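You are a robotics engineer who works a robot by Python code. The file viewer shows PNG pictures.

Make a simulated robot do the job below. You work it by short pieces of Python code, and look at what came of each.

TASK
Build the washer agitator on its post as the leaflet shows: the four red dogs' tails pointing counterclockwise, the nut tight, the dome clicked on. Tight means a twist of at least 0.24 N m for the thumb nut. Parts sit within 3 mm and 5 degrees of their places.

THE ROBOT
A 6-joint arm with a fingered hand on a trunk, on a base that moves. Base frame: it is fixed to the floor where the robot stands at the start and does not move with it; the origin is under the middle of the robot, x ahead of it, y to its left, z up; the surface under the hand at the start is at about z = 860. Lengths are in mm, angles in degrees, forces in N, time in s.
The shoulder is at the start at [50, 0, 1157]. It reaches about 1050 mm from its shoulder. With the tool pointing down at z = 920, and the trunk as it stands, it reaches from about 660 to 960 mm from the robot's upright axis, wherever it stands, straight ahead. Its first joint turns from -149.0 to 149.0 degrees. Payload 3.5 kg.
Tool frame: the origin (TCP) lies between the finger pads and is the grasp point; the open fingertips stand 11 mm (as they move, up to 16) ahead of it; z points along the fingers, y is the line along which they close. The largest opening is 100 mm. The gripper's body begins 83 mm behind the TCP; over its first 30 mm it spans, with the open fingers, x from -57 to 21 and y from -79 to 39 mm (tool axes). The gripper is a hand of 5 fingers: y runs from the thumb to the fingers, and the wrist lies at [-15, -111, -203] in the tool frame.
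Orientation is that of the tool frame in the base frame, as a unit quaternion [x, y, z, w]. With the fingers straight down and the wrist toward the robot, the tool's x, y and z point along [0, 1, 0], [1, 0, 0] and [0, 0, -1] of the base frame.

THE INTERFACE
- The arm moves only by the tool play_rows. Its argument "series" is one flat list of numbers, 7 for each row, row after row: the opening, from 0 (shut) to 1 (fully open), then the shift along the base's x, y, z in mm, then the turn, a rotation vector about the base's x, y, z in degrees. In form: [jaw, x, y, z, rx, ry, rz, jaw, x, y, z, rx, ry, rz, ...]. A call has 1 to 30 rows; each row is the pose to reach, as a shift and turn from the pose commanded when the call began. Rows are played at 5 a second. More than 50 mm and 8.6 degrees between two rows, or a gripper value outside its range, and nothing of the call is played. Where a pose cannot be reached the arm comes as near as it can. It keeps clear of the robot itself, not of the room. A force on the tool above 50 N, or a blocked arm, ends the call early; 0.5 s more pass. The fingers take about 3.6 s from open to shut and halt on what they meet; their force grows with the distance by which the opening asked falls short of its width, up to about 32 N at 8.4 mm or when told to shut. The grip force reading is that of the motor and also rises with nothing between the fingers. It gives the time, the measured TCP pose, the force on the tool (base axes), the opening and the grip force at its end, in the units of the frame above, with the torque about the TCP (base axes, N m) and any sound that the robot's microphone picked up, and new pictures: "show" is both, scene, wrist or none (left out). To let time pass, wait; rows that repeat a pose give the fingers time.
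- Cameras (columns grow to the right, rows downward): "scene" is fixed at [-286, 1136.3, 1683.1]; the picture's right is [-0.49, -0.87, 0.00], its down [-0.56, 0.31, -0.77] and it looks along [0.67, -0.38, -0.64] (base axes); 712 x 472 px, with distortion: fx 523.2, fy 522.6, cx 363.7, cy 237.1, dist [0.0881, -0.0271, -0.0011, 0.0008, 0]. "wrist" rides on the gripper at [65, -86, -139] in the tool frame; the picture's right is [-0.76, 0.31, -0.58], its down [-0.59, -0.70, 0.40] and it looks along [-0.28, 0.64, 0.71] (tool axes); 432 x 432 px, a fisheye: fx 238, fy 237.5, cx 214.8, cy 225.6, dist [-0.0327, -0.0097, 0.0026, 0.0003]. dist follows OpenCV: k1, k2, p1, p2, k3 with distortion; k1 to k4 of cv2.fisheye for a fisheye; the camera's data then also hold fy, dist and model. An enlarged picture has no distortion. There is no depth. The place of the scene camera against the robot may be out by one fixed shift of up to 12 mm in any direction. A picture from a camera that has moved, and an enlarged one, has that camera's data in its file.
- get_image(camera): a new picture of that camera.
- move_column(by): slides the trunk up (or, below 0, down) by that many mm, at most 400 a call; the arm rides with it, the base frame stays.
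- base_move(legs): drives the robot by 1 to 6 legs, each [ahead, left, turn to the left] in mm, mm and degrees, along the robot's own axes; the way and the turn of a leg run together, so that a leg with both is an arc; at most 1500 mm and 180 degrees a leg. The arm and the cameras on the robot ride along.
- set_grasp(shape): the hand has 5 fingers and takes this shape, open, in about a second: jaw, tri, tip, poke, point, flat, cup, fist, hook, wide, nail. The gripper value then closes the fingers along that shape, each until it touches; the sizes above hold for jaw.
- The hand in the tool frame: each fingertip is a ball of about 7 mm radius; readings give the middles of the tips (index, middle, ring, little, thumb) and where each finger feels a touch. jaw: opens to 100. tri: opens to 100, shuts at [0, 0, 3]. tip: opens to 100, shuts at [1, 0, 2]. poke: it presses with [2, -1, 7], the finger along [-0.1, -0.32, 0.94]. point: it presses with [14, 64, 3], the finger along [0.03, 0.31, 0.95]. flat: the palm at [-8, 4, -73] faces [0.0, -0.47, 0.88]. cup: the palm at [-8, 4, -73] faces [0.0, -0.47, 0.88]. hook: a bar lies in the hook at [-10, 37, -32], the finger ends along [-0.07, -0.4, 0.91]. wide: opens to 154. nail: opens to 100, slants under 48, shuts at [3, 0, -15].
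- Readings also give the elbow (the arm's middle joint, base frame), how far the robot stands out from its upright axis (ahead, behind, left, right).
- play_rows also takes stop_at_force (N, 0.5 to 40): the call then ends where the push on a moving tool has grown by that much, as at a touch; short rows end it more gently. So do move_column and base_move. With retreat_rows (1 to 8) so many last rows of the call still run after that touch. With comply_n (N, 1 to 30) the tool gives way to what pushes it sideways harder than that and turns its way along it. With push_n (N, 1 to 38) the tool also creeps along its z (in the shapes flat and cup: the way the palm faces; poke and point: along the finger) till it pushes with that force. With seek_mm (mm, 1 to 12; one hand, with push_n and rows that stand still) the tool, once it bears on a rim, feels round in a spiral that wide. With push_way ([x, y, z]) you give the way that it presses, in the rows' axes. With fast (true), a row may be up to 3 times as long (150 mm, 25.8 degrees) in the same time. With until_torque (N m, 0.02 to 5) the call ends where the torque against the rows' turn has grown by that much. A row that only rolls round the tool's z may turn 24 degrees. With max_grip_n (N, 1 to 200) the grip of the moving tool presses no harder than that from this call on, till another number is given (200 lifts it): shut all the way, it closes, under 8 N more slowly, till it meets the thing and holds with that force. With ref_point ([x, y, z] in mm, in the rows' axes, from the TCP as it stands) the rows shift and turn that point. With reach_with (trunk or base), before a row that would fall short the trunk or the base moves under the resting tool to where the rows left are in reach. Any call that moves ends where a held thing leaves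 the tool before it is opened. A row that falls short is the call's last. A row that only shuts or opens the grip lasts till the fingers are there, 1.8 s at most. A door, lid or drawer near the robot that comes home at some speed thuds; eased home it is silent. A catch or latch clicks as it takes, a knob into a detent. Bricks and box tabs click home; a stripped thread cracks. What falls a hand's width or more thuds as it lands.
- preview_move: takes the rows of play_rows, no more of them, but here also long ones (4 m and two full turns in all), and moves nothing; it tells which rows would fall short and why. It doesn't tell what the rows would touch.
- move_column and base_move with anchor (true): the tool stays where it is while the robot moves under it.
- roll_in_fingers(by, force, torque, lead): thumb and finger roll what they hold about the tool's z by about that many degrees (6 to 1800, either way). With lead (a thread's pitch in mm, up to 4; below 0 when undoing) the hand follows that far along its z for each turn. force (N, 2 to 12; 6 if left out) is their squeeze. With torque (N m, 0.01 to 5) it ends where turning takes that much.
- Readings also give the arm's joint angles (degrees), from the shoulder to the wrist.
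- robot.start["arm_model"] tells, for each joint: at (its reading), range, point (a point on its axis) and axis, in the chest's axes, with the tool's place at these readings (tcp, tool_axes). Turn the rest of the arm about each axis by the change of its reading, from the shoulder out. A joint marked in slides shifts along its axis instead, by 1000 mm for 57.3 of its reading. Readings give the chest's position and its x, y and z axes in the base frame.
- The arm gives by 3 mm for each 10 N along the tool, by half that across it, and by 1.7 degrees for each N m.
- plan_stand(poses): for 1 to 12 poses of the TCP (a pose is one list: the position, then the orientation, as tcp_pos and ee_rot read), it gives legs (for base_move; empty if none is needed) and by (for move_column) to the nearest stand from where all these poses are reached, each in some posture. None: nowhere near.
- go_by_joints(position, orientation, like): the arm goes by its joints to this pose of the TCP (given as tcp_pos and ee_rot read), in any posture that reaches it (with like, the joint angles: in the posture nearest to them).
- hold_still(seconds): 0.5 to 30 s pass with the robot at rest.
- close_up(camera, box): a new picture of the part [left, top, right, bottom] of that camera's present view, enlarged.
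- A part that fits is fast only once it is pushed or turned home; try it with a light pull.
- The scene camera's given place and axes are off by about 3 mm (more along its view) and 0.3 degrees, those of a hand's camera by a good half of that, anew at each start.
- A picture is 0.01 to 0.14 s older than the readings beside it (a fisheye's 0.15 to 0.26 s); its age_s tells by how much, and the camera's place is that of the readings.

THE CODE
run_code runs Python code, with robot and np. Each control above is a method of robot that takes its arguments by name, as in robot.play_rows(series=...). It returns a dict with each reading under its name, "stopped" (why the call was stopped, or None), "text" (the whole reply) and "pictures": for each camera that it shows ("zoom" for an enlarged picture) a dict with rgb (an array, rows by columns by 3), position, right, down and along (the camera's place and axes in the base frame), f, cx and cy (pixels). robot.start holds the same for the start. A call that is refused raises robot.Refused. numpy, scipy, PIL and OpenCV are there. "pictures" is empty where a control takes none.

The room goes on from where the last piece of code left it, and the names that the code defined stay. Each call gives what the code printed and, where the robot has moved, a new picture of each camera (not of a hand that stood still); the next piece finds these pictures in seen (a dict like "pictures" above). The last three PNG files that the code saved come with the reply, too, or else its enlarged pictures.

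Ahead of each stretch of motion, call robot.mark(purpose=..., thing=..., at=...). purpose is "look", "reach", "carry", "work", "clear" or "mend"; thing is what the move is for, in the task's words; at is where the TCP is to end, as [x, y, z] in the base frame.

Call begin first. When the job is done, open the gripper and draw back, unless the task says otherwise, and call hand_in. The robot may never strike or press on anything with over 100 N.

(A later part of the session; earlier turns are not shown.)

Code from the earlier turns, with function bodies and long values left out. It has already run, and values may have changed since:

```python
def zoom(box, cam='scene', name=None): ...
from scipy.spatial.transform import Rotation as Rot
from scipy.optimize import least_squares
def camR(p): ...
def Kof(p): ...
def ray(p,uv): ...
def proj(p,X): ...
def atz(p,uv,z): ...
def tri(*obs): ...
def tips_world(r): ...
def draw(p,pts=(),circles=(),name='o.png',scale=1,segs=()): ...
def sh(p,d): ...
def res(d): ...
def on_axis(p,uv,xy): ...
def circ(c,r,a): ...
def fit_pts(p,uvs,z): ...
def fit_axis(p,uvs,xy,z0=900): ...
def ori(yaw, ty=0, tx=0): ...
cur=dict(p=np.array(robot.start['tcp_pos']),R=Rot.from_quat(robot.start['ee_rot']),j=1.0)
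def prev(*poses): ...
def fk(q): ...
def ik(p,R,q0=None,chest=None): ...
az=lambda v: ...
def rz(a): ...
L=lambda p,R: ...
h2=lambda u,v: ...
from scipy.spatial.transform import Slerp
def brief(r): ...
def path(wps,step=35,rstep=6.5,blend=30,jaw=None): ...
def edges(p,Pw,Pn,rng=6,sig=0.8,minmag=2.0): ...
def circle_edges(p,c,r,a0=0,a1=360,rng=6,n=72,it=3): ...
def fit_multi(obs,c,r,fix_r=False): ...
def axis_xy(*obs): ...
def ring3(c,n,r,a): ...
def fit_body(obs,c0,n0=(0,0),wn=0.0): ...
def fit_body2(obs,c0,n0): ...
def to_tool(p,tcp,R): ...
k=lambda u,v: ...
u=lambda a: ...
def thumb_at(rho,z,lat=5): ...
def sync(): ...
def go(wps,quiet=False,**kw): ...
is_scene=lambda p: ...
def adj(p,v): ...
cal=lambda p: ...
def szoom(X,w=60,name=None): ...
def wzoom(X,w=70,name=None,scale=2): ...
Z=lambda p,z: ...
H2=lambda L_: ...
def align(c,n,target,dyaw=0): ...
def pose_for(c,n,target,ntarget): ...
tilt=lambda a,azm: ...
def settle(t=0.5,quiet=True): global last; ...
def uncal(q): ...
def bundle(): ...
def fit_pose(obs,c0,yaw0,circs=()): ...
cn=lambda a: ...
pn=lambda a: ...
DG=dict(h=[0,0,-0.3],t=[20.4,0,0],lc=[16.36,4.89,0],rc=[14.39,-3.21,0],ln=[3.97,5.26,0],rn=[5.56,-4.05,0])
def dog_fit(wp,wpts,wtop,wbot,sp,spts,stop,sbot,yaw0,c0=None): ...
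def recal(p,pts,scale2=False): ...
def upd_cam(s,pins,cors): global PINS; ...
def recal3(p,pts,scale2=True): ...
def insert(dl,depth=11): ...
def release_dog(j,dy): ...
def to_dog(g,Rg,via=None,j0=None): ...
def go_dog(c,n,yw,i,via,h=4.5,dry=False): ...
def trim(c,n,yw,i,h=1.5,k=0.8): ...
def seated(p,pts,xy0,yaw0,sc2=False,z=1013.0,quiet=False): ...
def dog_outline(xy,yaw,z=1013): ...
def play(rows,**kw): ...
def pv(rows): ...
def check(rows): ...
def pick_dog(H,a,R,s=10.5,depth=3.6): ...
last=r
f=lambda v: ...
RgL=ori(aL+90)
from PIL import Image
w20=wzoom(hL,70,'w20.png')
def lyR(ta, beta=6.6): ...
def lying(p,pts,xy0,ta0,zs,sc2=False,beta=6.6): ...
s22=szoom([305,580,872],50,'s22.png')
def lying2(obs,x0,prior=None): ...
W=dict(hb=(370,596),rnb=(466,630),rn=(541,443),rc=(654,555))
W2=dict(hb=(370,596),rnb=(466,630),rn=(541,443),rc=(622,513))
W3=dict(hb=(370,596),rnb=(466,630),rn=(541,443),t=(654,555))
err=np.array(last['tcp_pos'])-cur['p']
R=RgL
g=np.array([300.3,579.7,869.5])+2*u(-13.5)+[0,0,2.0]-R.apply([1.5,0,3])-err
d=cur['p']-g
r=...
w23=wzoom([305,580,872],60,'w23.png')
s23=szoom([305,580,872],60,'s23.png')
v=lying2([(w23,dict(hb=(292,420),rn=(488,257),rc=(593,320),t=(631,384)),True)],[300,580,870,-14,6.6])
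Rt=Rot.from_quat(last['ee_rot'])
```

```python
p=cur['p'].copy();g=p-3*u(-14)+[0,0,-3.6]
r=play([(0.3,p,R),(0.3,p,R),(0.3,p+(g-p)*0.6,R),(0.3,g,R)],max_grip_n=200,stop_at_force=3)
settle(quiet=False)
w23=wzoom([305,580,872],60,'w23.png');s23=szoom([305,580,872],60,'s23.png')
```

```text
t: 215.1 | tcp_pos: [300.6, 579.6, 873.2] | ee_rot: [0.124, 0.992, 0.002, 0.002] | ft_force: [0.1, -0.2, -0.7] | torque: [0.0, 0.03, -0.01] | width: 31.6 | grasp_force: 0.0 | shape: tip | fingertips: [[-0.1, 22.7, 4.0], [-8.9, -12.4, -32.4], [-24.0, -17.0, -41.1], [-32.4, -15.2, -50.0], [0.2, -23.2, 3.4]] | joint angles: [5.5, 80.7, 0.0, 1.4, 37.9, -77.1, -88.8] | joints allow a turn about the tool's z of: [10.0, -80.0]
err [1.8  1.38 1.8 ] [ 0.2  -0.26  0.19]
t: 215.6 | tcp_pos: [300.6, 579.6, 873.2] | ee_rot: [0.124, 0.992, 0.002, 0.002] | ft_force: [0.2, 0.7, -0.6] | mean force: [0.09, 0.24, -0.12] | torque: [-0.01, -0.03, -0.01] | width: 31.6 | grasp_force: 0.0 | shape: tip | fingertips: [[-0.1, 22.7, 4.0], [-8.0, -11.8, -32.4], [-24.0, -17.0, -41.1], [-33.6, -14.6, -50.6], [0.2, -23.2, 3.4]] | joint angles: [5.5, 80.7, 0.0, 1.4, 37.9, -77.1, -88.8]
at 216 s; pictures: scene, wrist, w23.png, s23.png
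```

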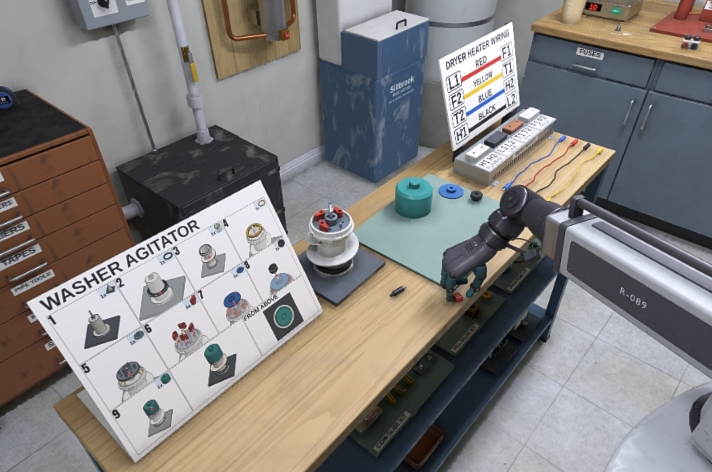

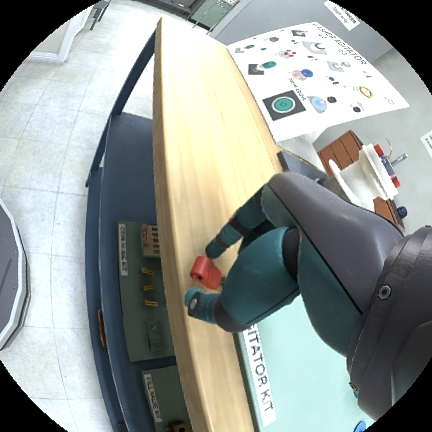

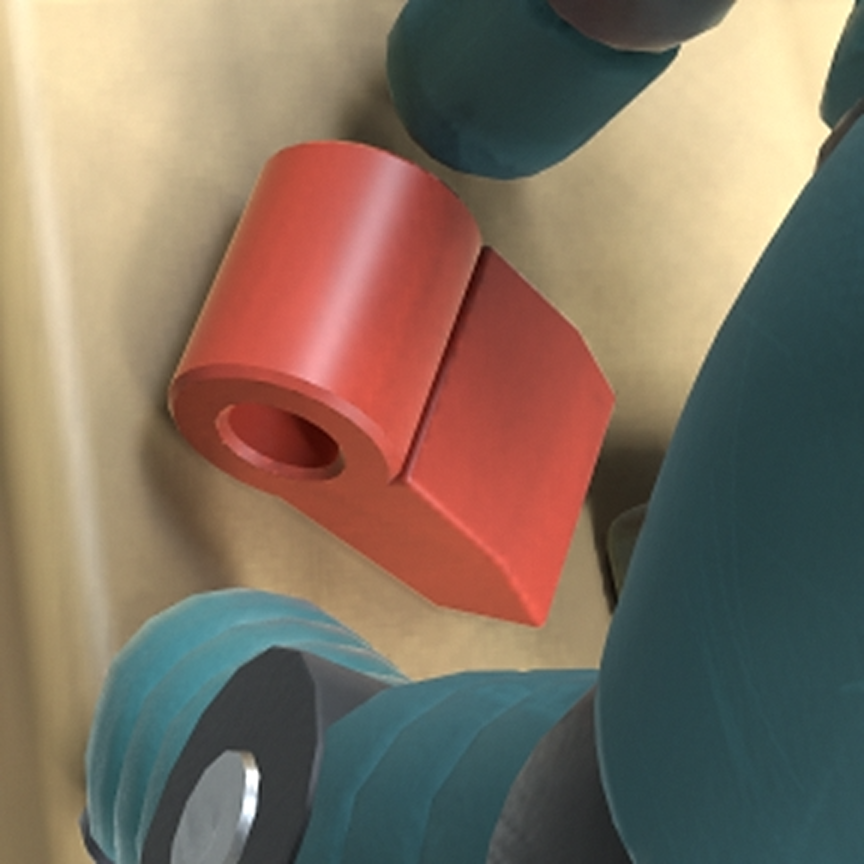

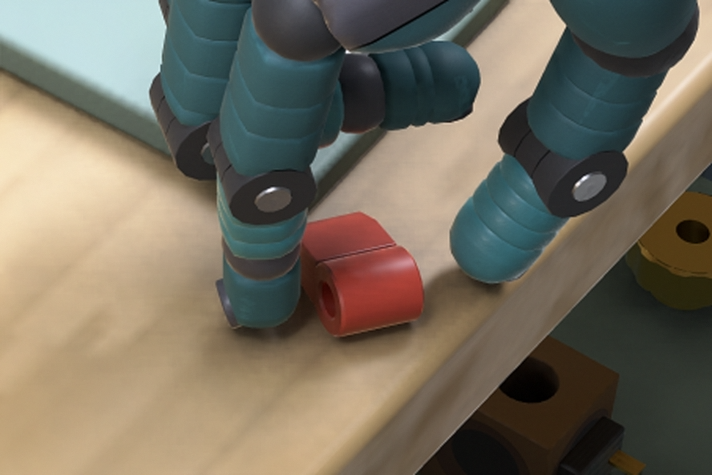

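```python
v0=lying2([(w23,dict(hb=(281,441),rnb=(405,481),rn=(485,246),rc=(578,331),t=(617,399),tb=(541,628),rcb=(498,557),lcb=(438,604)),True)],[300,580,869.5,-14,6.6])
Rt=Rot.from_quat(last['ee_rot']);print('hub in tool',Rt.inv().apply(v0[:3]-last['tcp_pos']))
r=play([(0,g,R)]*2,max_grip_n=6);settle()
w24=wzoom([305,580,872],60,'w24.png');s24=szoom([305,580,872],60,'s24.png')
s0=cal(robot.start['pictures']['scene'])
c0=proj(s0,[390,420,869.4])[0];print(c0)
x0,y0=int(c0[0]-60),int(c0[1]-60)
Image.fromarray(s0['rgb'][y0:y0+120,x0:x0+120]).resize((960,960),Image.BICUBIC).save('st.png');print(x0,y0)
```

```text
lying [300.27 583.54 867.68 -12.94   5.3 ] [ 0.7 -1.2 -2.2 -1.7 -1.   0.6  0.8  0.8 -1.7 -0.5  0.4 -0.9  3.1  2.9 -0.1  0.1]
hub in tool [1.3  3.71 5.53]
t: 217.3 | tcp_pos: [300.6, 579.6, 873.2] | ee_rot: [0.124, 0.992, 0.002, 0.002] | ft_force: [-1.2, 1.0, -0.5] | mean force: [0.0, 0.12, 0.17] | torque: [0.02, -0.01, -0.02] | width: 16.7 | grasp_force: 5.7 | shape: tip | fingertips: [[1.6, 14.1, 2.6], [-7.6, -15.2, -39.4], [-23.2, -19.2, -46.9], [-31.3, -17.9, -56.7], [0.4, -12.2, 2.2]] | touch: [[0.7, 8.9, 3.0], -, -, -, [0.3, -6.9, 3.9]] | joint angles: [5.5, 80.7, 0.0, 1.4, 37.9, -77.1, -88.8] | joints allow a turn about the tool's z of: [10.0, -80.0]
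err [1.8  1.38 1.8 ] [ 0.2  -0.26  0.19]
[488.2  249.68]
428 189
at 218 s; pictures: scene, wrist, w24.png, s24.png, st.png
```

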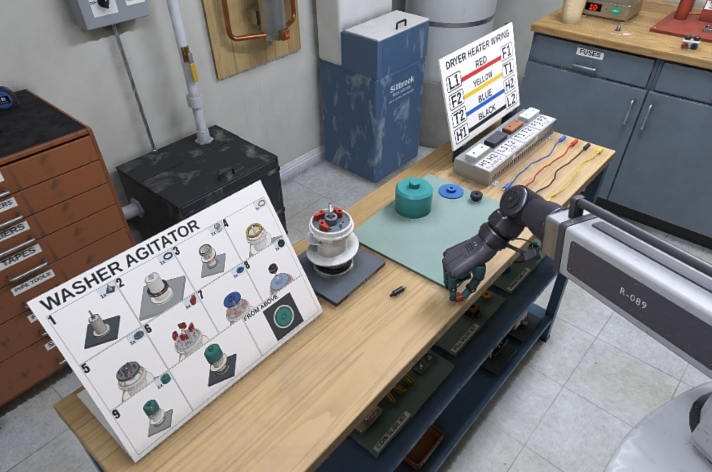

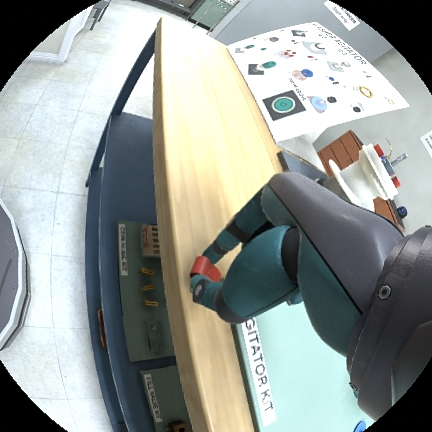

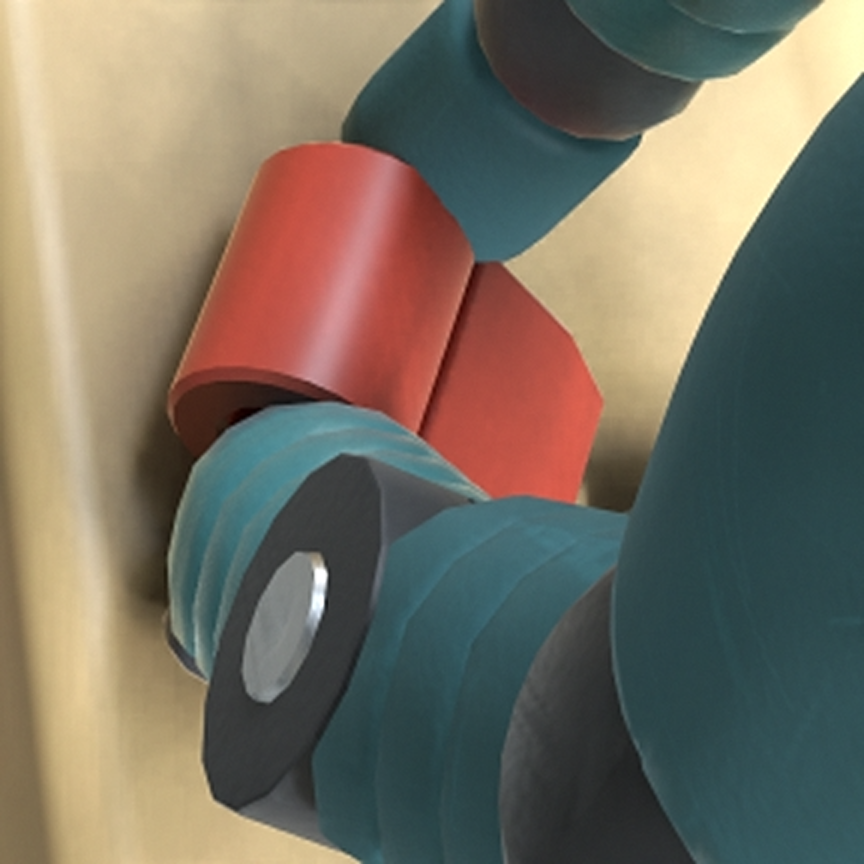

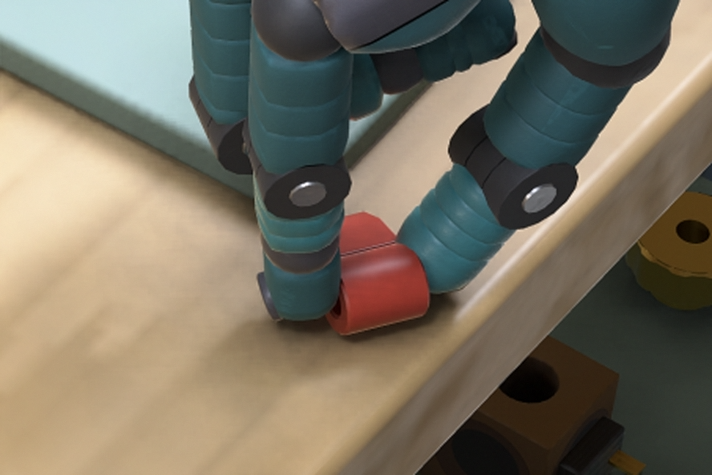

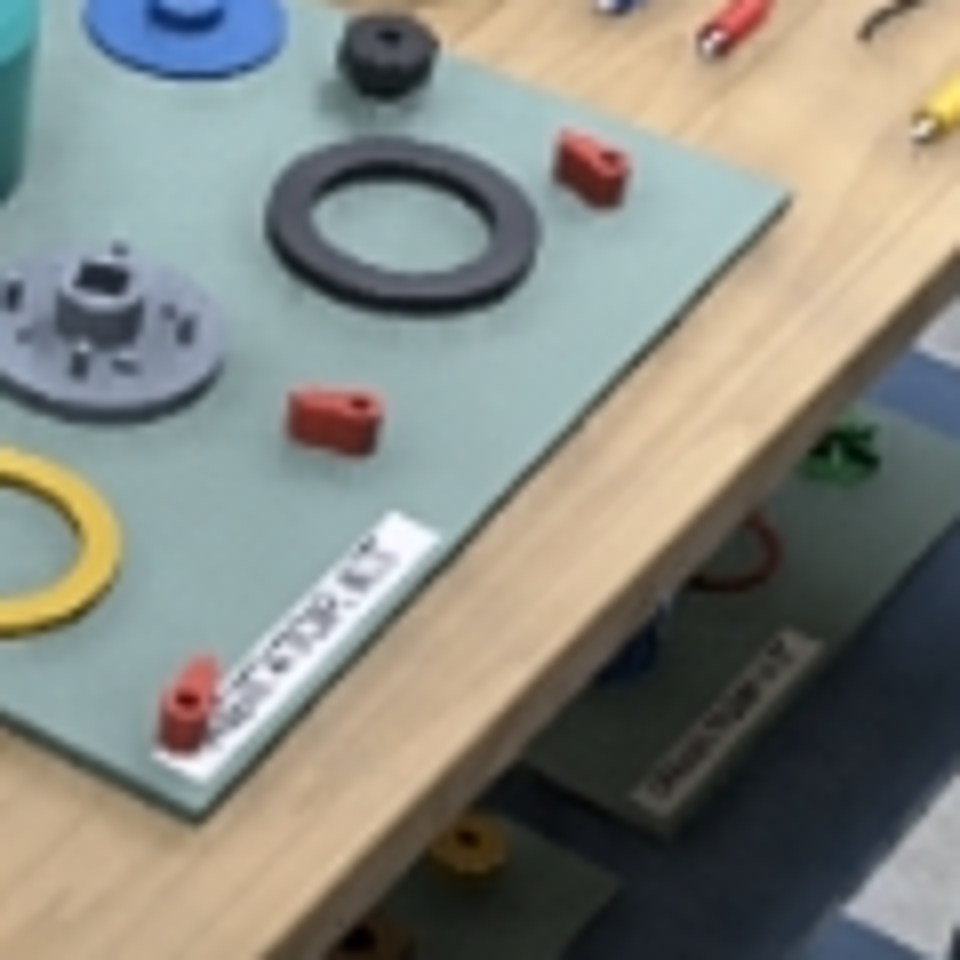

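```python
E1=atz(s0,(428+198/8-0.5,189+828/8-0.5),863.3);E2=atz(s0,(428+792/8-0.5,189+204/8-0.5),863.3);ed=(E2-E1)/np.linalg.norm(E2-E1);print(E1,E2,az(ed))
Rt=Rot.from_quat(last['ee_rot'])
v0=lying2([(w24,dict(rn=(474,263),rc=(569,337),t=(604,402)),True)],[299.6,581,867.7,-13,6],{2:20})
hub_t=Rt.inv().apply(v0[:3]-last['tcp_pos']);print(hub_t)
for sE in (130,160,190):
    Ee=E1+ed*sE;ta=-145
    Hs=Z(Ee-17.3*u(ta),869.4+6.75);print('hub',Hs)
    print(' setdown',ik(Hs+[0,0,4],ori(ta+89)))
    pc=Hs+6.8*u(ta)
    for ty in (35,0,-30,-55,-62): print('  ',ty,ik(pc,ori(ta+180,ty)))
    for ps in (35,50,65): print('  end',ps,ik(pc+35*u(20),ori(ps,-57)))
```

```text
[322.73 574.15 863.3 ] [457.6  237.99 863.3 ] -68.13822740978087
lying [300.07 581.98 867.7   -9.39   6.57] [-0.4 -0.6  0.6  1.5 -0.2 -0.9 -0. ]
[1.11 2.16 5.51]
hub [385.3  463.42 876.15]
 setdown (array([ -3.77,  81.99,   0.  ,   2.56, -34.86, -65.75,  69.94]), True)
   35 (array([ 21.35,  78.71,   0.  ,   8.25,  49.21, -85.25, -51.55]), True)
   0 (array([ 14.38,  81.6 ,   0.  ,   2.68,  31.88, -59.65, -60.33]), True)
   -30 (array([  5.72,  77.81,   0.  ,  -1.25,   9.56, -32.13, -56.84]), False)
   -55 (array([ -1.68,  69.56,   0.  ,  -2.66, -59.63, -14.63,  -1.79]), False)
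   -62 (array([  -3.45,   66.73,    0.  ,   -2.64,   89.17,   16.72, -154.46]), False)
  end 35 (array([ -3.6 ,  70.25,   0.  ,  -0.88, -65.66, -16.57,   3.51]), False)
  end 50 (array([   3.01,   69.76,    0.  ,   -1.52,   37.92,   -7.1 , -108.5 ]), False)
  end 65 (array([   9.79,   70.09,    0.  ,   -1.13,   71.53,  -25.18, -150.74]), False)
hub [396.48 435.57 876.15]
 setdown (array([ -0.68,  82.14,   0.  ,   3.13, -34.06, -64.14,  67.06]), True)
   35 (array([ 23.33,  79.08,   0.  ,   9.42,  48.9 , -86.96, -52.55]), True)
   0 (array([ 16.96,  81.89,   0.  ,   3.72,  32.65, -61.25, -62.63]), True)
   -30 (array([  9.01,  78.19,   0.  ,  -0.43,  13.69, -33.15, -62.57]), False)
   -55 (array([  2.18,  70.07,   0.  ,  -2.06, -50.36, -11.94, -12.68]), False)
   -62 (array([  0.57,  67.24,   0.  ,  -2.1 , -90.69, -13.01,  23.78]), False)
  end 35 (array([  0.05,  70.67,   0.  ,  -0.33, -59.66, -13.7 ,  -3.97]), False)
  end 50 (array([   6.57,   70.34,    0.  ,   -0.8 ,   50.18,   -9.86, -122.13]), False)
  end 65 (array([  13.05,   70.77,    0.  ,   -0.24,   71.12,  -28.31, -151.5 ]), False)
hub [407.65 407.73 876.15]
 setdown (array([  2.28,  82.31,   0.  ,   3.78, -33.19, -62.66,  64.22]), True)
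   35 (array([ 25.18,  79.43,   0.  ,  10.64,  48.59, -88.57, -53.49]), True)
   0 (array([ 19.36,  82.16,   0.  ,   4.81,  33.29, -62.77, -64.72]), True)
   -30 (array([ 12.1 ,  78.58,   0.  ,   0.47,  17.28, -34.33, -67.63]), True)
   -55 (array([  5.83,  70.63,   0.  ,  -1.35, -36.66,  -9.96, -27.87]), False)
   -62 (array([   4.32,   67.87,    0.  ,   -1.44,   91.13,    9.54, -159.54]), False)
  end 35 (array([  3.52,  71.14,   0.  ,   0.32, -50.56, -11.27, -14.45]), True)
  end 50 (array([   9.9 ,   70.95,    0.  ,    0.01,   56.1 ,  -12.74, -129.29]), True)
  end 65 (array([  16.08,   71.46,    0.  ,    0.72,   70.65,  -31.23, -152.09]), True)
at 218 s; pictures: none, as the robot has not moved
```

```python
ta=-150;Ee=E1+ed*160;Hs=Z(Ee-17.3*u(ta),876.15);Rs=ori(ta+86.5)
err=np.array(last['tcp_pos'])-cur['p']
ps=Hs-Rs.apply([1.1,1.5,0])-err*[1,1,0]+[1,-1,0];ps[2]=877.5;print(ps)
p0=cur['p'].copy();sl=Slerp([0,1],Rot.concatenate([cur['R'],Rs]))
rows=path([(p0+[0,0,22],cur['R']),(np.array([355,560,902.]),sl(0.25)),(ps+[0,0,20],sl(0.97)),(ps+[0,0,5],Rs)],step=25,rstep=7.8,blend=10)
assert check(rows)
robot.mark(purpose='mend',thing='fallen red dog',at=[float(v) for v in ps])
r=play(rows,quiet=True);settle(quiet=False)
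w25=wzoom(Hs+8*u(ta),70,'w25.png');s25=szoom(Hs+8*u(ta),60,'s25.png')
```

```text
[394.83 432.77 877.5 ]
20 rows; bad [7, 8, 9, 10, 11, 12] min [ -1.33  82.15   0.    -0.51 -35.75 -78.16 -87.38] max [  5.49  84.     0.     3.68  37.33 -46.6   74.03]
Traceback (most recent call last):
  File "code133", line 6, in <module>
    assert check(rows)
           ~~~~~^^^^^^
AssertionError
at 218 s; pictures: none, as the robot has not moved
```

```python
rows=path([(p0+[0,0,22],cur['R']),(np.array([368,560,902.]),sl(0.25)),(np.array([400,500,902.]),sl(0.55)),(ps+[3,0,20],sl(0.97)),(ps+[0,0,5],Rs)],step=25,rstep=7.8,blend=10)
assert check(rows)
robot.mark(purpose='mend',thing='fallen red dog',at=[float(v) for v in ps])
r=play(rows,quiet=True);settle(quiet=False)
w25=wzoom(Hs+8*u(ta),70,'w25.png');s25=szoom(Hs+8*u(ta),60,'s25.png')
```

```text
20 rows; bad [] min [ -1.33  82.15   0.     0.9  -35.75 -78.16 -87.38] max [  5.45  84.16   0.     3.68  37.33 -47.15  74.03]
t: 223.2 | tcp_pos: [394.9, 434.5, 883.5] | ee_rot: [0.973, 0.229, 0.001, 0.004] | ft_force: [-0.9, -0.4, 0.2] | mean force: [-0.01, 0.12, 0.13] | torque: [0.01, -0.04, -0.02] | width: 14.4 | grasp_force: 6.5 | shape: tip | fingertips: [[1.6, 14.1, 2.6], [-8.8, -15.1, -48.6], [-23.1, -19.0, -54.5], [-32.0, -16.9, -62.4], [-0.4, -13.5, 3.2]] | touch: [[1.0, 7.9, 2.9], -, -, -, [0.4, -6.8, 2.5]] | joint angles: [-1.5, 82.5, 0.0, 3.8, -36.2, -69.1, 74.2]
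at 223 s; pictures: scene, wrist, w25.png, s25.png
```

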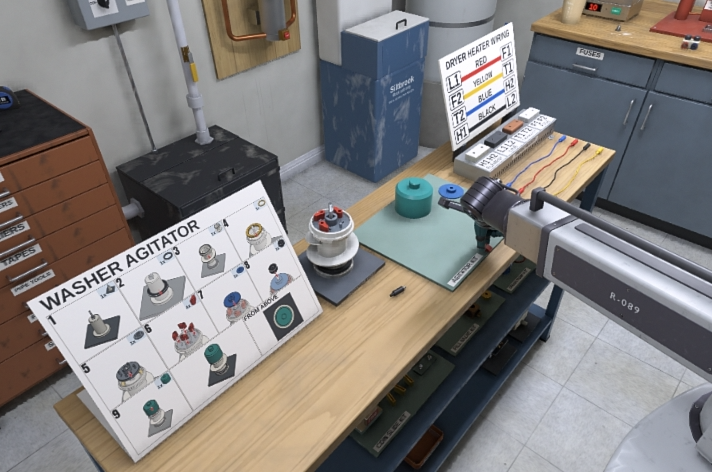

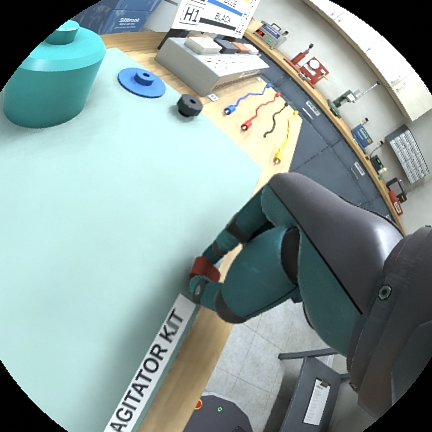

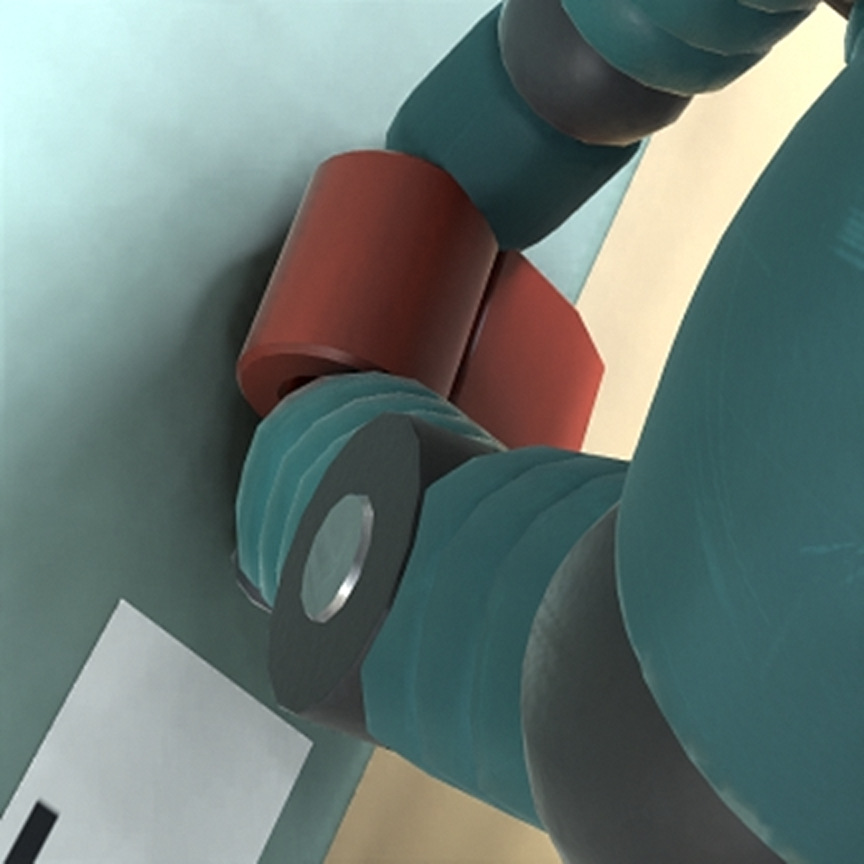

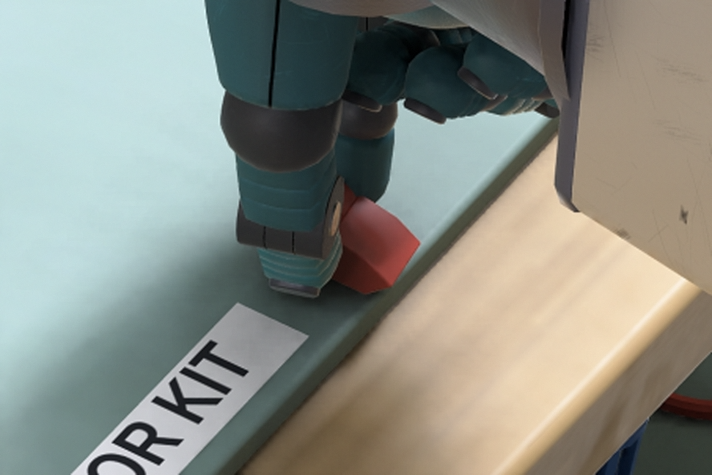

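```python
v=lying2([(w25,dict(rn=(500,251),rc=(579,312),t=(605,368)),True),(s25,dict(t=(420,242),tb=(391,288),lcb=(361,294)),False)],[396,434,880,-150,6])
A=atz(s25,(258,462),863.3);B=atz(s25,(556,135),863.3);e_=(B-A)/np.linalg.norm(B-A);no=np.cross(e_,[0,0,1]);print(az(e_),az(no))
A2=atz(w25,(330,864),868.8) ;A2=atz(w25,h2(326,864),868.8);B2=atz(w25,h2(645,155),868.8);print((A2-A)@no,(B2-A)@no)
for k_ in ('t','tb','lc','lcb'):
    X=v[:3]+lyR(v[3],v[4]).apply(np.array(DG[k_])+[0,0,7.9]);print(k_,X,((X-A)@no).round(1))
```

```text
lying [ 399.67  434.77  881.21 -152.29   11.74] [ 0.6 -3.2 -2.6  4.1 -5.8  3.6  2.7 -1.   1.4 -4.   4.8 -3.8]
-67.53389256271687 -157.5338925627169
0.21594610088149985 0.814416413665446
t [385.66 418.49 877.06] 0.0
tb [378.46 432.21 877.06] 1.5
lc [390.05 420.79 873.09] -4.9
lcb [382.84 434.51 873.09] -3.5
at 223 s; pictures: none, as the robot has not moved
```

```python
p=cur['p']+2.5*no
r=play([(0,p-[0,0,d],Rs) for d in (1.5,3.2,4.4,5.3)],stop_at_force=1.8)
p=cur['p'].copy()
r=play([(0.36,p,Rs)]*2,max_grip_n=200);settle()
w26=wzoom(Hs+8*u(ta),70,'w26.png');s26=szoom(Hs+8*u(ta),60,'s26.png')
```

```text
t: 224.3 | tcp_pos: [395.2, 433.8, 881.2] | ee_rot: [0.973, 0.229, 0.0, 0.003] | ft_force: [0.4, -0.2, -0.8] | torque: [-0.01, 0.01, 0.01] | width: 14.4 | grasp_force: 5.5 | shape: tip | fingertips: [[1.6, 14.1, 2.6], [-8.8, -15.1, -48.6], [-23.1, -19.0, -54.5], [-32.0, -16.9, -62.4], [-0.4, -13.5, 3.2]] | touch: [[1.7, 8.6, 2.7], -, -, -, [-0.5, -6.7, 2.5]] | joint angles: [-1.4, 82.3, 0.0, 3.7, -36.2, -68.9, 74.3] | joints allow a turn about the tool's z of: [80.0, -200.0] | stopped in row 3: the force on the tool changed by as much as was asked; the commanded pose now lies on the row's line, as far along as the tool got
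err [2.68 1.99 0.  ] [-0.33 -0.08 -0.01]
t: 226.1 | tcp_pos: [395.2, 433.8, 881.2] | ee_rot: [0.973, 0.229, 0.0, 0.003] | ft_force: [-0.4, 0.7, 0.9] | mean force: [0.08, -0.12, 0.4] | torque: [-0.01, -0.02, -0.01] | width: 38.6 | grasp_force: 0.1 | shape: tip | fingertips: [[0.0, 25.3, 3.7], [-8.5, -11.8, -32.6], [-24.0, -15.6, -40.5], [-33.0, -16.0, -49.4], [0.4, -26.3, 2.8]] | joint angles: [-1.4, 82.3, 0.0, 3.7, -36.2, -68.9, 74.3] | joints allow a turn about the tool's z of: [80.0, -200.0]
err [2.68 1.99 0.  ] [-0.33 -0.08 -0.01]
at 227 s; pictures: scene, wrist, w26.png, s26.png
```

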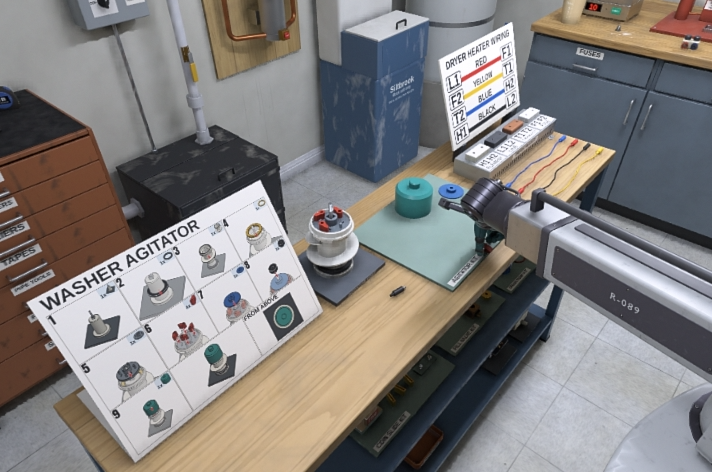

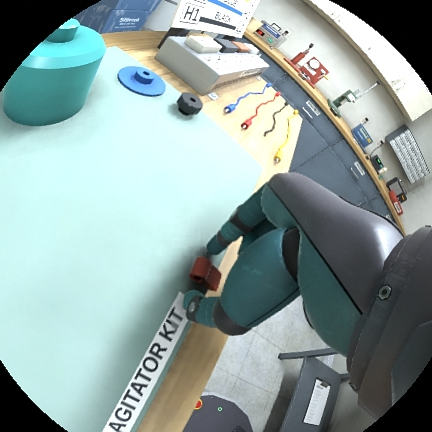

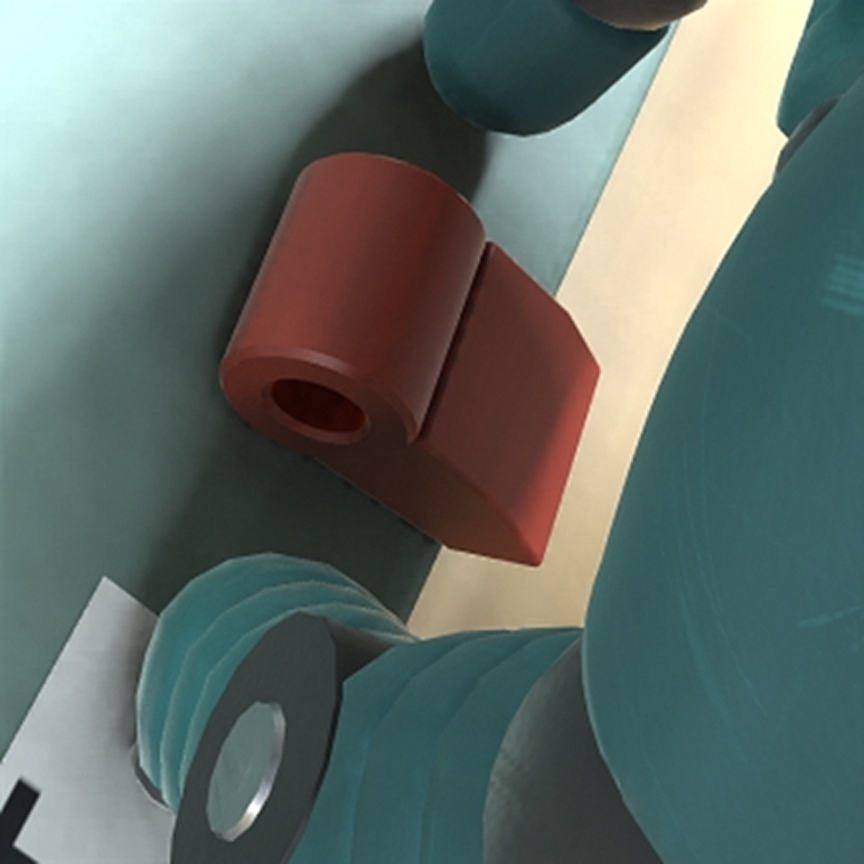

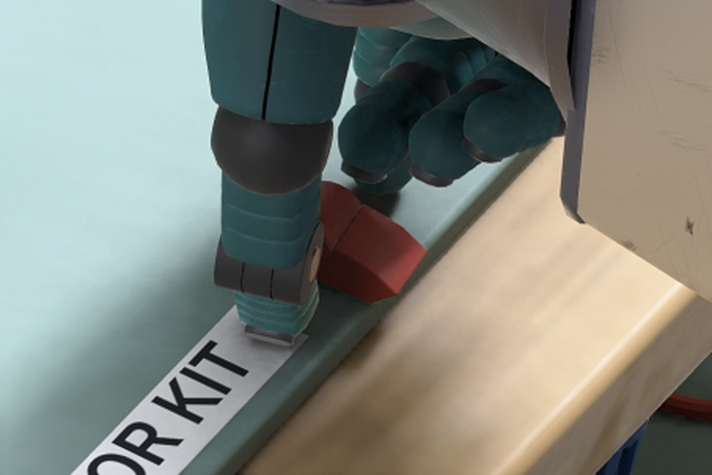

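```python
vL=lying2([(w26,dict(hb=(318,407),rnb=(421,440),rn=(490,243),rc=(569,311),t=(601,371),tb=(539,567),lcb=(447,547)),True),(s26,dict(t=(426,251),tb=(397,296),lcb=(368,303),rn=(361,203),rnb=(330,248)),False)],[396,434,876.15,-150,6.6],{2:20,4:2})
vs=lying2([(s26,dict(t=(426,251),tb=(397,296),lcb=(368,303),rn=(361,203),rnb=(330,248)),False)],[396,434,876.15,-150,6.6],{2:20,4:2})
def lgrip(v,ty=32,zt=1.4):
    D=lyR(v[3],6.6).as_matrix();y=-D[:,0];z=np.cos(np.radians(ty))*D[:,1]-np.sin(np.radians(ty))*D[:,2];x=np.cross(y,z)
    R=Rot.from_matrix(np.c_[x,y,z]);c=v[:3]+D@[6.8,0,zt]
    return c-R.apply([0.5,0,3.0]),R
pg,Rg=lgrip(vL);print(pg,ik(pg,Rg))
p0=cur['p'].copy();sl=Slerp([0,1],Rot.concatenate([cur['R'],Rg]));ph=pg+[-2,-1.5,16]
rows=path([(p0+[0,0,24],cur['R']),(ph+[3,1,14],sl(0.55)),(ph+[0,0,10],sl(0.97)),(ph,Rg)],step=20,rstep=7.8,blend=8)
rows=[(0.36 if i<2 else 0.44,a,b) for i,(j,a,b) in enumerate(rows)];assert check(rows+[(0.44,pg,Rg)])
robot.mark(purpose='mend',thing='fallen red dog',at=[float(v) for v in pg])
r=play(rows,quiet=True);settle(quiet=False)
w27=wzoom(vL[:3]+7*u(ta),70,'w27.png');s27=szoom(vL[:3]+7*u(ta)+[0,0,8],60,'s27.png')
```

```text
lying [ 399.    432.37  876.38 -152.68    4.7 ] [-6.4 -0.2 -7.5 -0.1 -5.9  0.3 -3.6  2.9 -4.5  1.  -4.9  0.4 -3.1  1.1  8.1 -1.8  6.5 -4.  11.  -1.8  9.   0.2  8.9 -2.5  4.5 -3.8]
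lying [ 399.84  433.85  876.15 -151.79    6.62] [-1.4  0.4 -2.  -1.4  1.8  0.2  0.3  1.5  1.3 -0.7  0.   0. ]
[394.33 426.11 877.86] (array([ 25.04,  77.95,   0.  ,   7.53,  54.11, -78.26, -55.05]), True)
16 rows; bad [] min [ -1.23  77.95   0.     1.03 -35.51 -79.28 -55.05] max [ 25.25  85.01   0.     7.53  54.11 -48.92  73.35]
t: 230.4 | tcp_pos: [394.1, 426.2, 893.8] | ee_rot: [0.486, 0.827, 0.193, -0.207] | ft_force: [0.1, -0.2, -0.4] | mean force: [0.39, -0.13, 0.17] | torque: [0.01, -0.01, 0.03] | width: 44.5 | grasp_force: 0.0 | shape: tip | fingertips: [[-0.1, 29.7, 4.0], [-8.2, -11.8, -31.7], [-23.4, -15.9, -40.4], [-33.0, -15.7, -48.8], [-0.1, -29.3, 3.0]] | joint angles: [25.2, 79.3, 0.0, 7.4, 54.1, -79.1, -54.0]
at 230 s; pictures: scene, wrist, w27.png, s27.png
```

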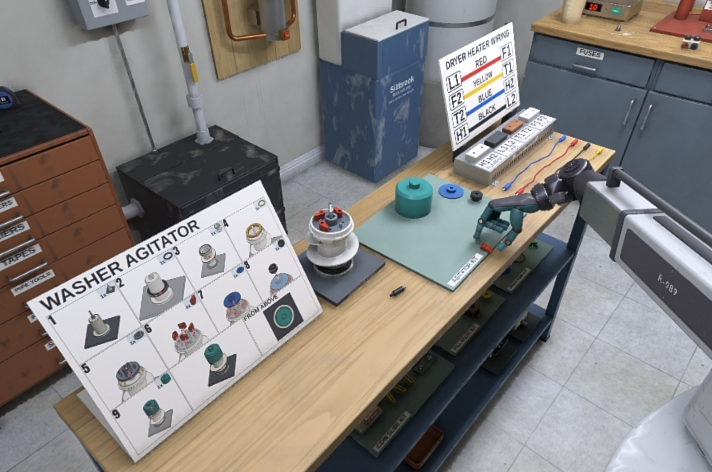

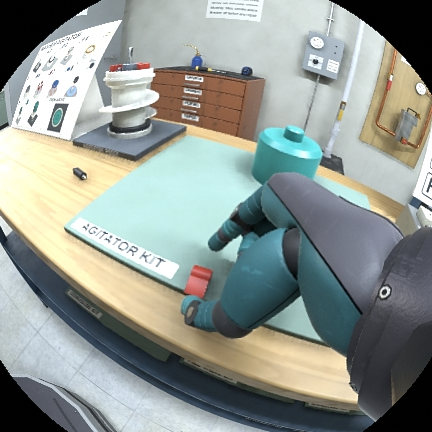

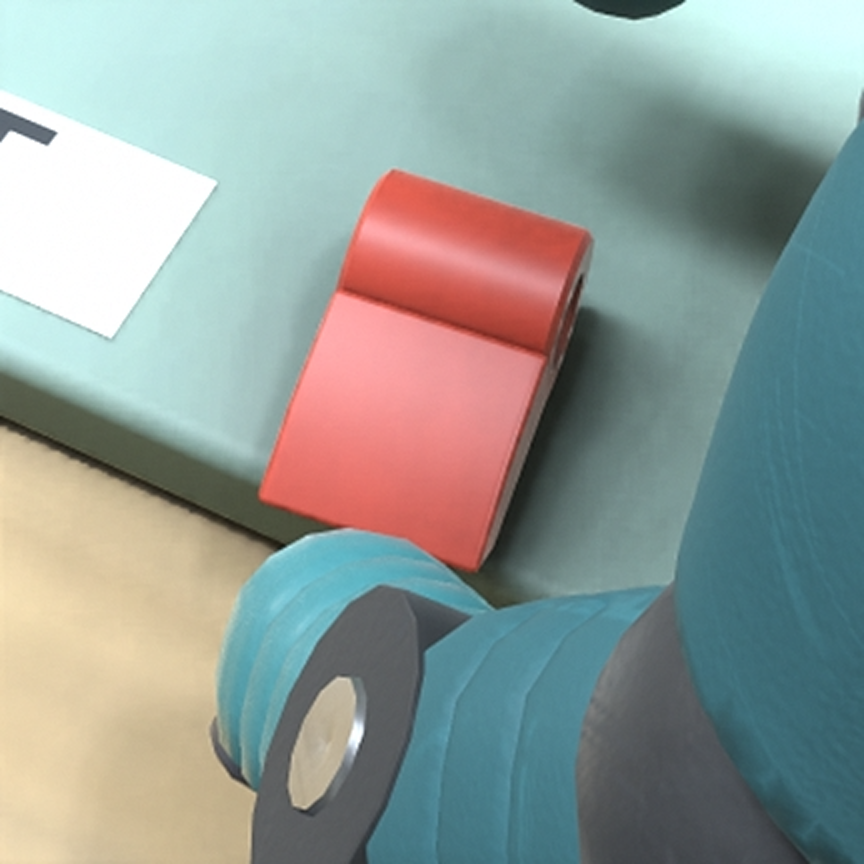

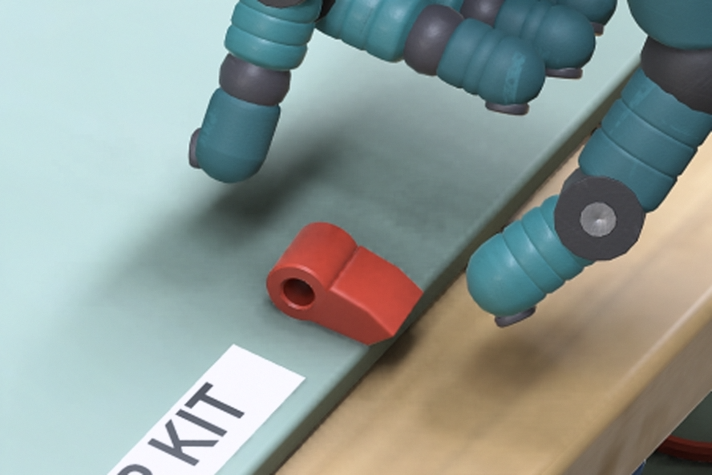

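```python
T=tips_world(last)[[0,4]]
for X in T: print(X,proj(s27,X)[0],proj(w27,X)[0]*2)
def s2hand(sp,uvs):
    T=tips_world(last)[[0,4]]
    f=lambda v:np.r_[np.concatenate([proj(adj(sp,[v[0],v[1],v[2],0,0,0]),X)[0]-uv for X,uv in zip(T,uvs)]),v*0.01]
    s=least_squares(f,[0,0,0]);print('scene shift',s.x,s.fun[:4]);return adj(sp,np.r_[s.x,0,0,0])
sh=s2hand(s27,[(231,149),(503,283)])
SP=dict(hb=(297,292),tb=(394,336),t=(422,291),lcb=(369,345),rn=(358,246),rnb=(327,289))
WP=dict(rnb=(337,290),rn=(547,355),tb=(259,497),t=(478,572))
lying2([(s27,SP,False)],[396,434,876.15,-150,6.6],{2:20,4:2})
lying2([(w27,WP,True)],[396,434,876.15,-150,6.6],{2:20,4:2})
vL=lying2([(w27,WP,True),(sh,SP,False)],[396,434,876.15,-150,6.6],{4:2})
pg,Rg2=lgrip(vL);print(pg,np.array(last['tcp_pos'])-cur['p'],np.degrees((Rg2*Rg.inv()).as_rotvec()))
```

```text
[419.77 441.67 893.89] [228.86 157.69] [594.44 -41.53]
[367.79 414.41 887.77] [503.67 285.72] [300.65 699.19]
scene shift [-0.14  1.12  0.01] [-1.42  3.06  1.4  -3.01]
lying [ 399.55  433.95  876.15 -150.72    6.22] [ 0.7  0.1 -0.6 -0.4 -0.4  0.8 -0.9 -0.4 -0.5 -0.2  1.7  0.2  0.  -0.8]
lying [ 401.92  435.12  876.16 -151.86    6.47] [ 1.2  0.2 -1.4  0.3  2.   1.2 -1.8 -1.4  0.1 -0.3]
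lying [ 400.4   434.85  875.89 -150.42    4.89] [-4.8  8.4 -6.1  6.6 -2.4 10.5 -4.4  5.9 -4.9 -5.5 -5.5 -8.1 -5.6 -7.  -5.4 -7.4 -6.7 -6.6 -4.1 -6.2 -3.4]
[395.99 428.42 877.38] [ 1.77  1.59 -0.06] [-0.    0.    2.26]
at 230 s; pictures: none, as the robot has not moved
```

```python
err=np.array(last['tcp_pos'])-cur['p'];vL[3]=-151.2;pg,Rg=lgrip(vL);g=pg-err+[0,0,0.3];d=cur['p']-g
r=play([(0.40,g+d*np.array([f**2,f**2,f]),Rg) for f in (0.65,0.3,0.1,0)],stop_at_force=3.5);settle()
w28=wzoom(vL[:3]+7*u(ta),70,'w28.png');s28=szoom(vL[:3]+7*u(ta)+[0,0,3],50,'s28.png')
```

```text
t: 231.7 | tcp_pos: [395.3, 428.6, 878.1] | ee_rot: [0.477, 0.833, 0.191, -0.207] | ft_force: [0.1, -0.6, -0.8] | torque: [0.01, -0.01, -0.01] | width: 41.5 | grasp_force: 0.1 | shape: tip | fingertips: [[-0.7, 26.9, 3.0], [-8.2, -11.8, -31.7], [-23.7, -17.0, -40.1], [-32.6, -16.4, -48.1], [0.3, -26.7, 2.8]] | joint angles: [24.9, 77.9, 0.0, 7.8, 54.3, -79.0, -55.8] | joints allow a turn about the tool's z of: [150.0, -10.0]
err [1.17 1.71 0.37] [ 0.2  -0.27 -0.38]
Traceback (most recent call last):
  File "code139", line 3, in <module>
    w28=wzoom(vL[:3]+7*u(ta),70,'w28.png');s28=szoom(vL[:3]+7*u(ta)+[0,0,3],50,'s28.png')
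                                               ~~~~~^^^^^^^^^^^^^^^^^^^^^^^^^^^^^^^^^^^^^
  File "code42", line 4, in szoom
    def szoom(X,w=60,name=None): return cal(_sz(np.array(X)+[0,0,0],w,name))
                                            ~~~^^^^^^^^^^^^^^^^^^^^^^^^^^^^
  File "code12", line 3, in szoom
    u=proj(sh(robot.start['pictures']['scene'],d0),X)[0];h=w*475/712
           ~~^^^^^^^^^^^^^^^^^^^^^^^^^^^^^^^^^^^^^
TypeError: 'dict' object is not callable
at 232 s; pictures: scene, wrist, w28.png
```

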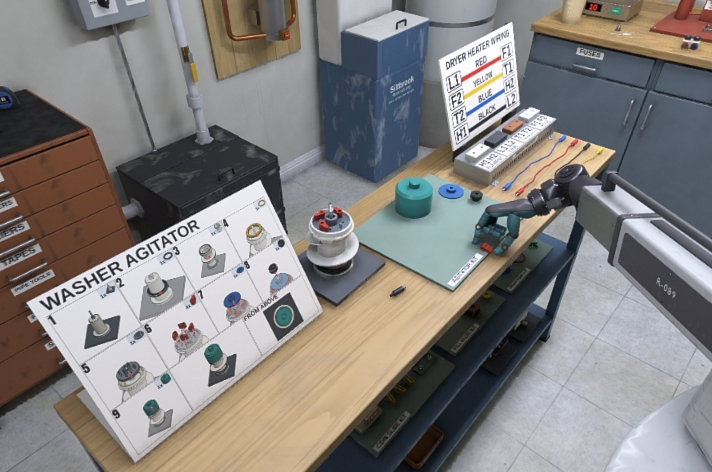

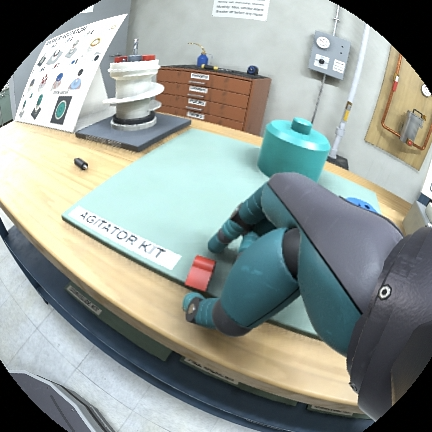

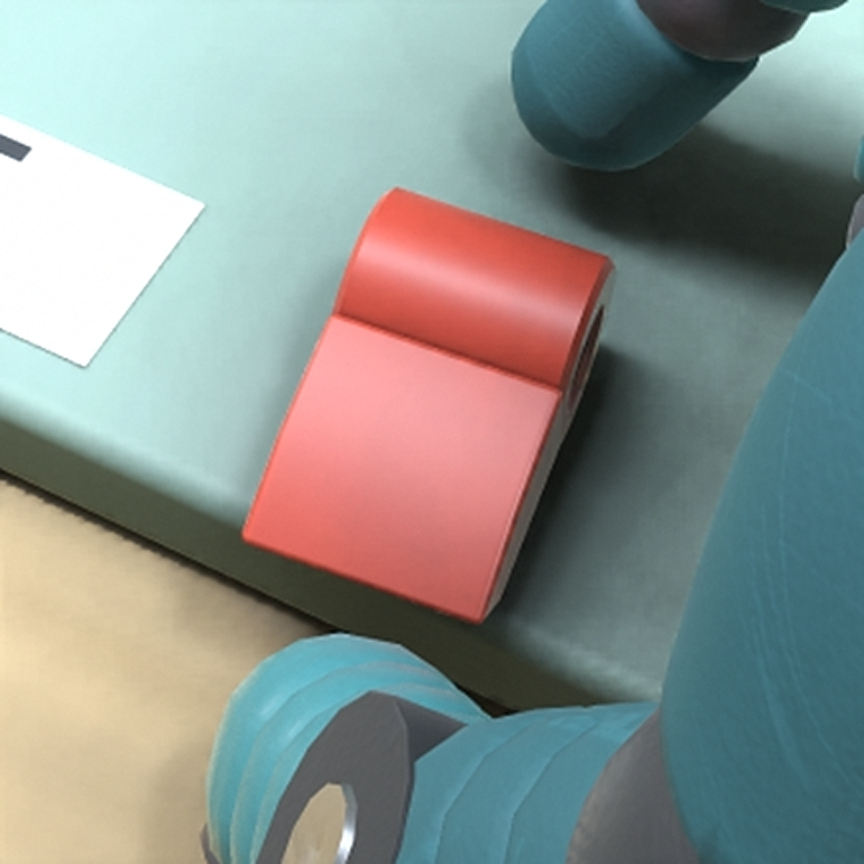

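```python
import linecache,types,re
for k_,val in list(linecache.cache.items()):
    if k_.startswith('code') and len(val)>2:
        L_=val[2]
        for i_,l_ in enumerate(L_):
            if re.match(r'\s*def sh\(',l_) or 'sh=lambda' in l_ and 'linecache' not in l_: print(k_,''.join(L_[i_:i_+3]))
used=set()
def names(co):
    s_=set(co.co_names)
    for c_ in co.co_consts:
        if isinstance(c_,types.CodeType): s_|=names(c_)
    return s_
G_=dict(globals())
for n_,f_ in G_.items():
    if isinstance(f_,types.FunctionType) and f_.__code__.co_filename.startswith('code'):
        gl=[x for x in names(f_.__code__) if x in G_ and not callable(G_[x]) and not isinstance(G_[x],types.ModuleType) and x not in('cur','last','robot')]
        if gl: print(n_,gl)
```

```text
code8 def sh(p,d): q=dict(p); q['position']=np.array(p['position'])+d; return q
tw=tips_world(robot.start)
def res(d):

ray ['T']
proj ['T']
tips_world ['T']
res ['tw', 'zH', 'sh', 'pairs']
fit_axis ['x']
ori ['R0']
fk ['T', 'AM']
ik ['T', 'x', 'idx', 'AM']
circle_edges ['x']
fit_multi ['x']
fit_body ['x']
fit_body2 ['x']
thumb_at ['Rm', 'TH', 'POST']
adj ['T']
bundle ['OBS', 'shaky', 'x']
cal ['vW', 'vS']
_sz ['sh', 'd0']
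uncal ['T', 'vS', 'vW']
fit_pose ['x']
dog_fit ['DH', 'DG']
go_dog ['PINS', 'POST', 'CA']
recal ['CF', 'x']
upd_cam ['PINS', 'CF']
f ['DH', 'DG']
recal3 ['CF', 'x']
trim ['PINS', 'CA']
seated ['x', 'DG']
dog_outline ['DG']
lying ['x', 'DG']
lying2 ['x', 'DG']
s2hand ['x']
at 232 s; pictures: none, as the robot has not moved
```

```python
def sh(p,d): q=dict(p); q['position']=np.array(p['position'])+d; return q
s28=szoom(vL[:3]+7*u(ta)+[0,0,3],50,'s28.png')
for X in tips_world(last)[[0,4]]: print(X,proj(s28,X)[0],proj(w28,X)[0]*2)
```

```text
[418.52 442.35 878.45] [214.72 193.23] [582.43  91.83]
[371.3  417.64 872.68] [510.63 333.67] [289.16 776.27]
at 232 s; pictures: s28.png
```

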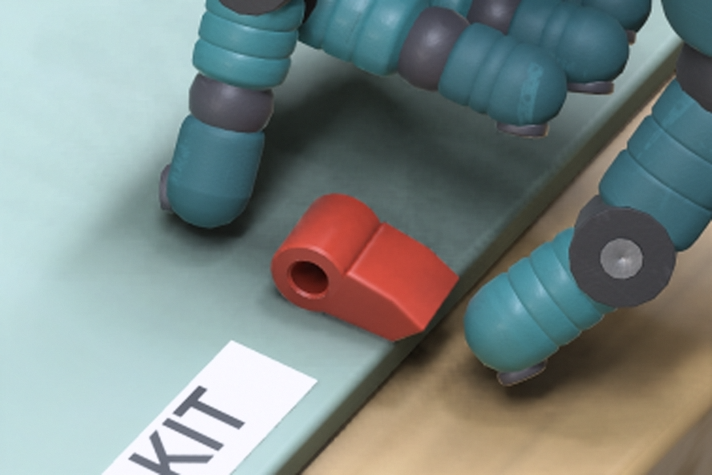

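```python
va=lying2([(s28,dict(hb=(309,279),tb=(424,331),t=(459,277),lcb=(395,341),rn=(383,223),rnb=(344,275)),False)],[396,434,876.15,-150,6.6],{2:20,4:2})
vb=lying2([(w28,dict(rnb=(332,315),rn=(561,390),tb=(243,538),t=(484,623)),True)],[396,434,876.15,-150,6.6],{2:20,4:2})
w28s=sh(w28,va[:3]-vb[:3]);Dg=lyR(va[3])
for a_,b_ in (((207,187),(597,86)),((510,328),(312,752))):
    X=tri([(s28,a_),(w28s,h2(*b_))]);X=X[0] if isinstance(X,tuple) else X;print(Dg.inv().apply(X-va[:3]))
print(Dg.inv().apply(tips_world(last)[[0,4]]-vb[:3]))
```

```text
lying [ 399.23  433.87  876.15 -151.26    5.88] [ 0.5 -0.8 -0.1 -0.6 -0.4  1.2 -1.2  0.3 -1.3  0.1  2.5 -0.2  0.  -1.4]
lying [ 400.26  434.12  876.15 -151.43    6.39] [ 0.8 -0.4 -0.2 -0.6  1.3  1.7 -1.9 -0.6  0.1 -0.4]
Traceback (most recent call last):
  File "code142", line 5, in <module>
    X=tri([(s28,a_),(w28s,h2(*b_))]);X=X[0] if isinstance(X,tuple) else X;print(Dg.inv().apply(X-va[:3]))
  File "code6", line 31, in tri
    A=np.zeros((3,3));b=np.zeros(3);rs=[ray(p,uv) for p,uv in obs]
                                        ~~~^^^^^^
  File "code6", line 11, in ray
    uv=np.array(uv,float).reshape(1,1,2)
       ~~~~~~~~^^^^^^^^^^
ValueError: setting an array element with a sequence. The requested array has an inhomogeneous shape after 1 dimensions. The detected shape was (2,) + inhomogeneous part.
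at 232 s; pictures: none, as the robot has not moved
```

```python
for a_,b_ in (((207,187),(597,86)),((510,328),(312,752))):
    X=tri((s28,a_),(w28s,h2(*b_)));X=X[0] if isinstance(X,tuple) else X;print(Dg.inv().apply(X-va[:3]))
print(Dg.inv().apply(tips_world(last)[[0,4]]-vb[:3]))
```

```text
[-22.28   0.65   2.41]
[31.95 -0.94  1.27]
[[-20.1    0.01   1.56]
 [ 33.5   -0.38   0.51]]
at 232 s; pictures: none, as the robot has not moved
```

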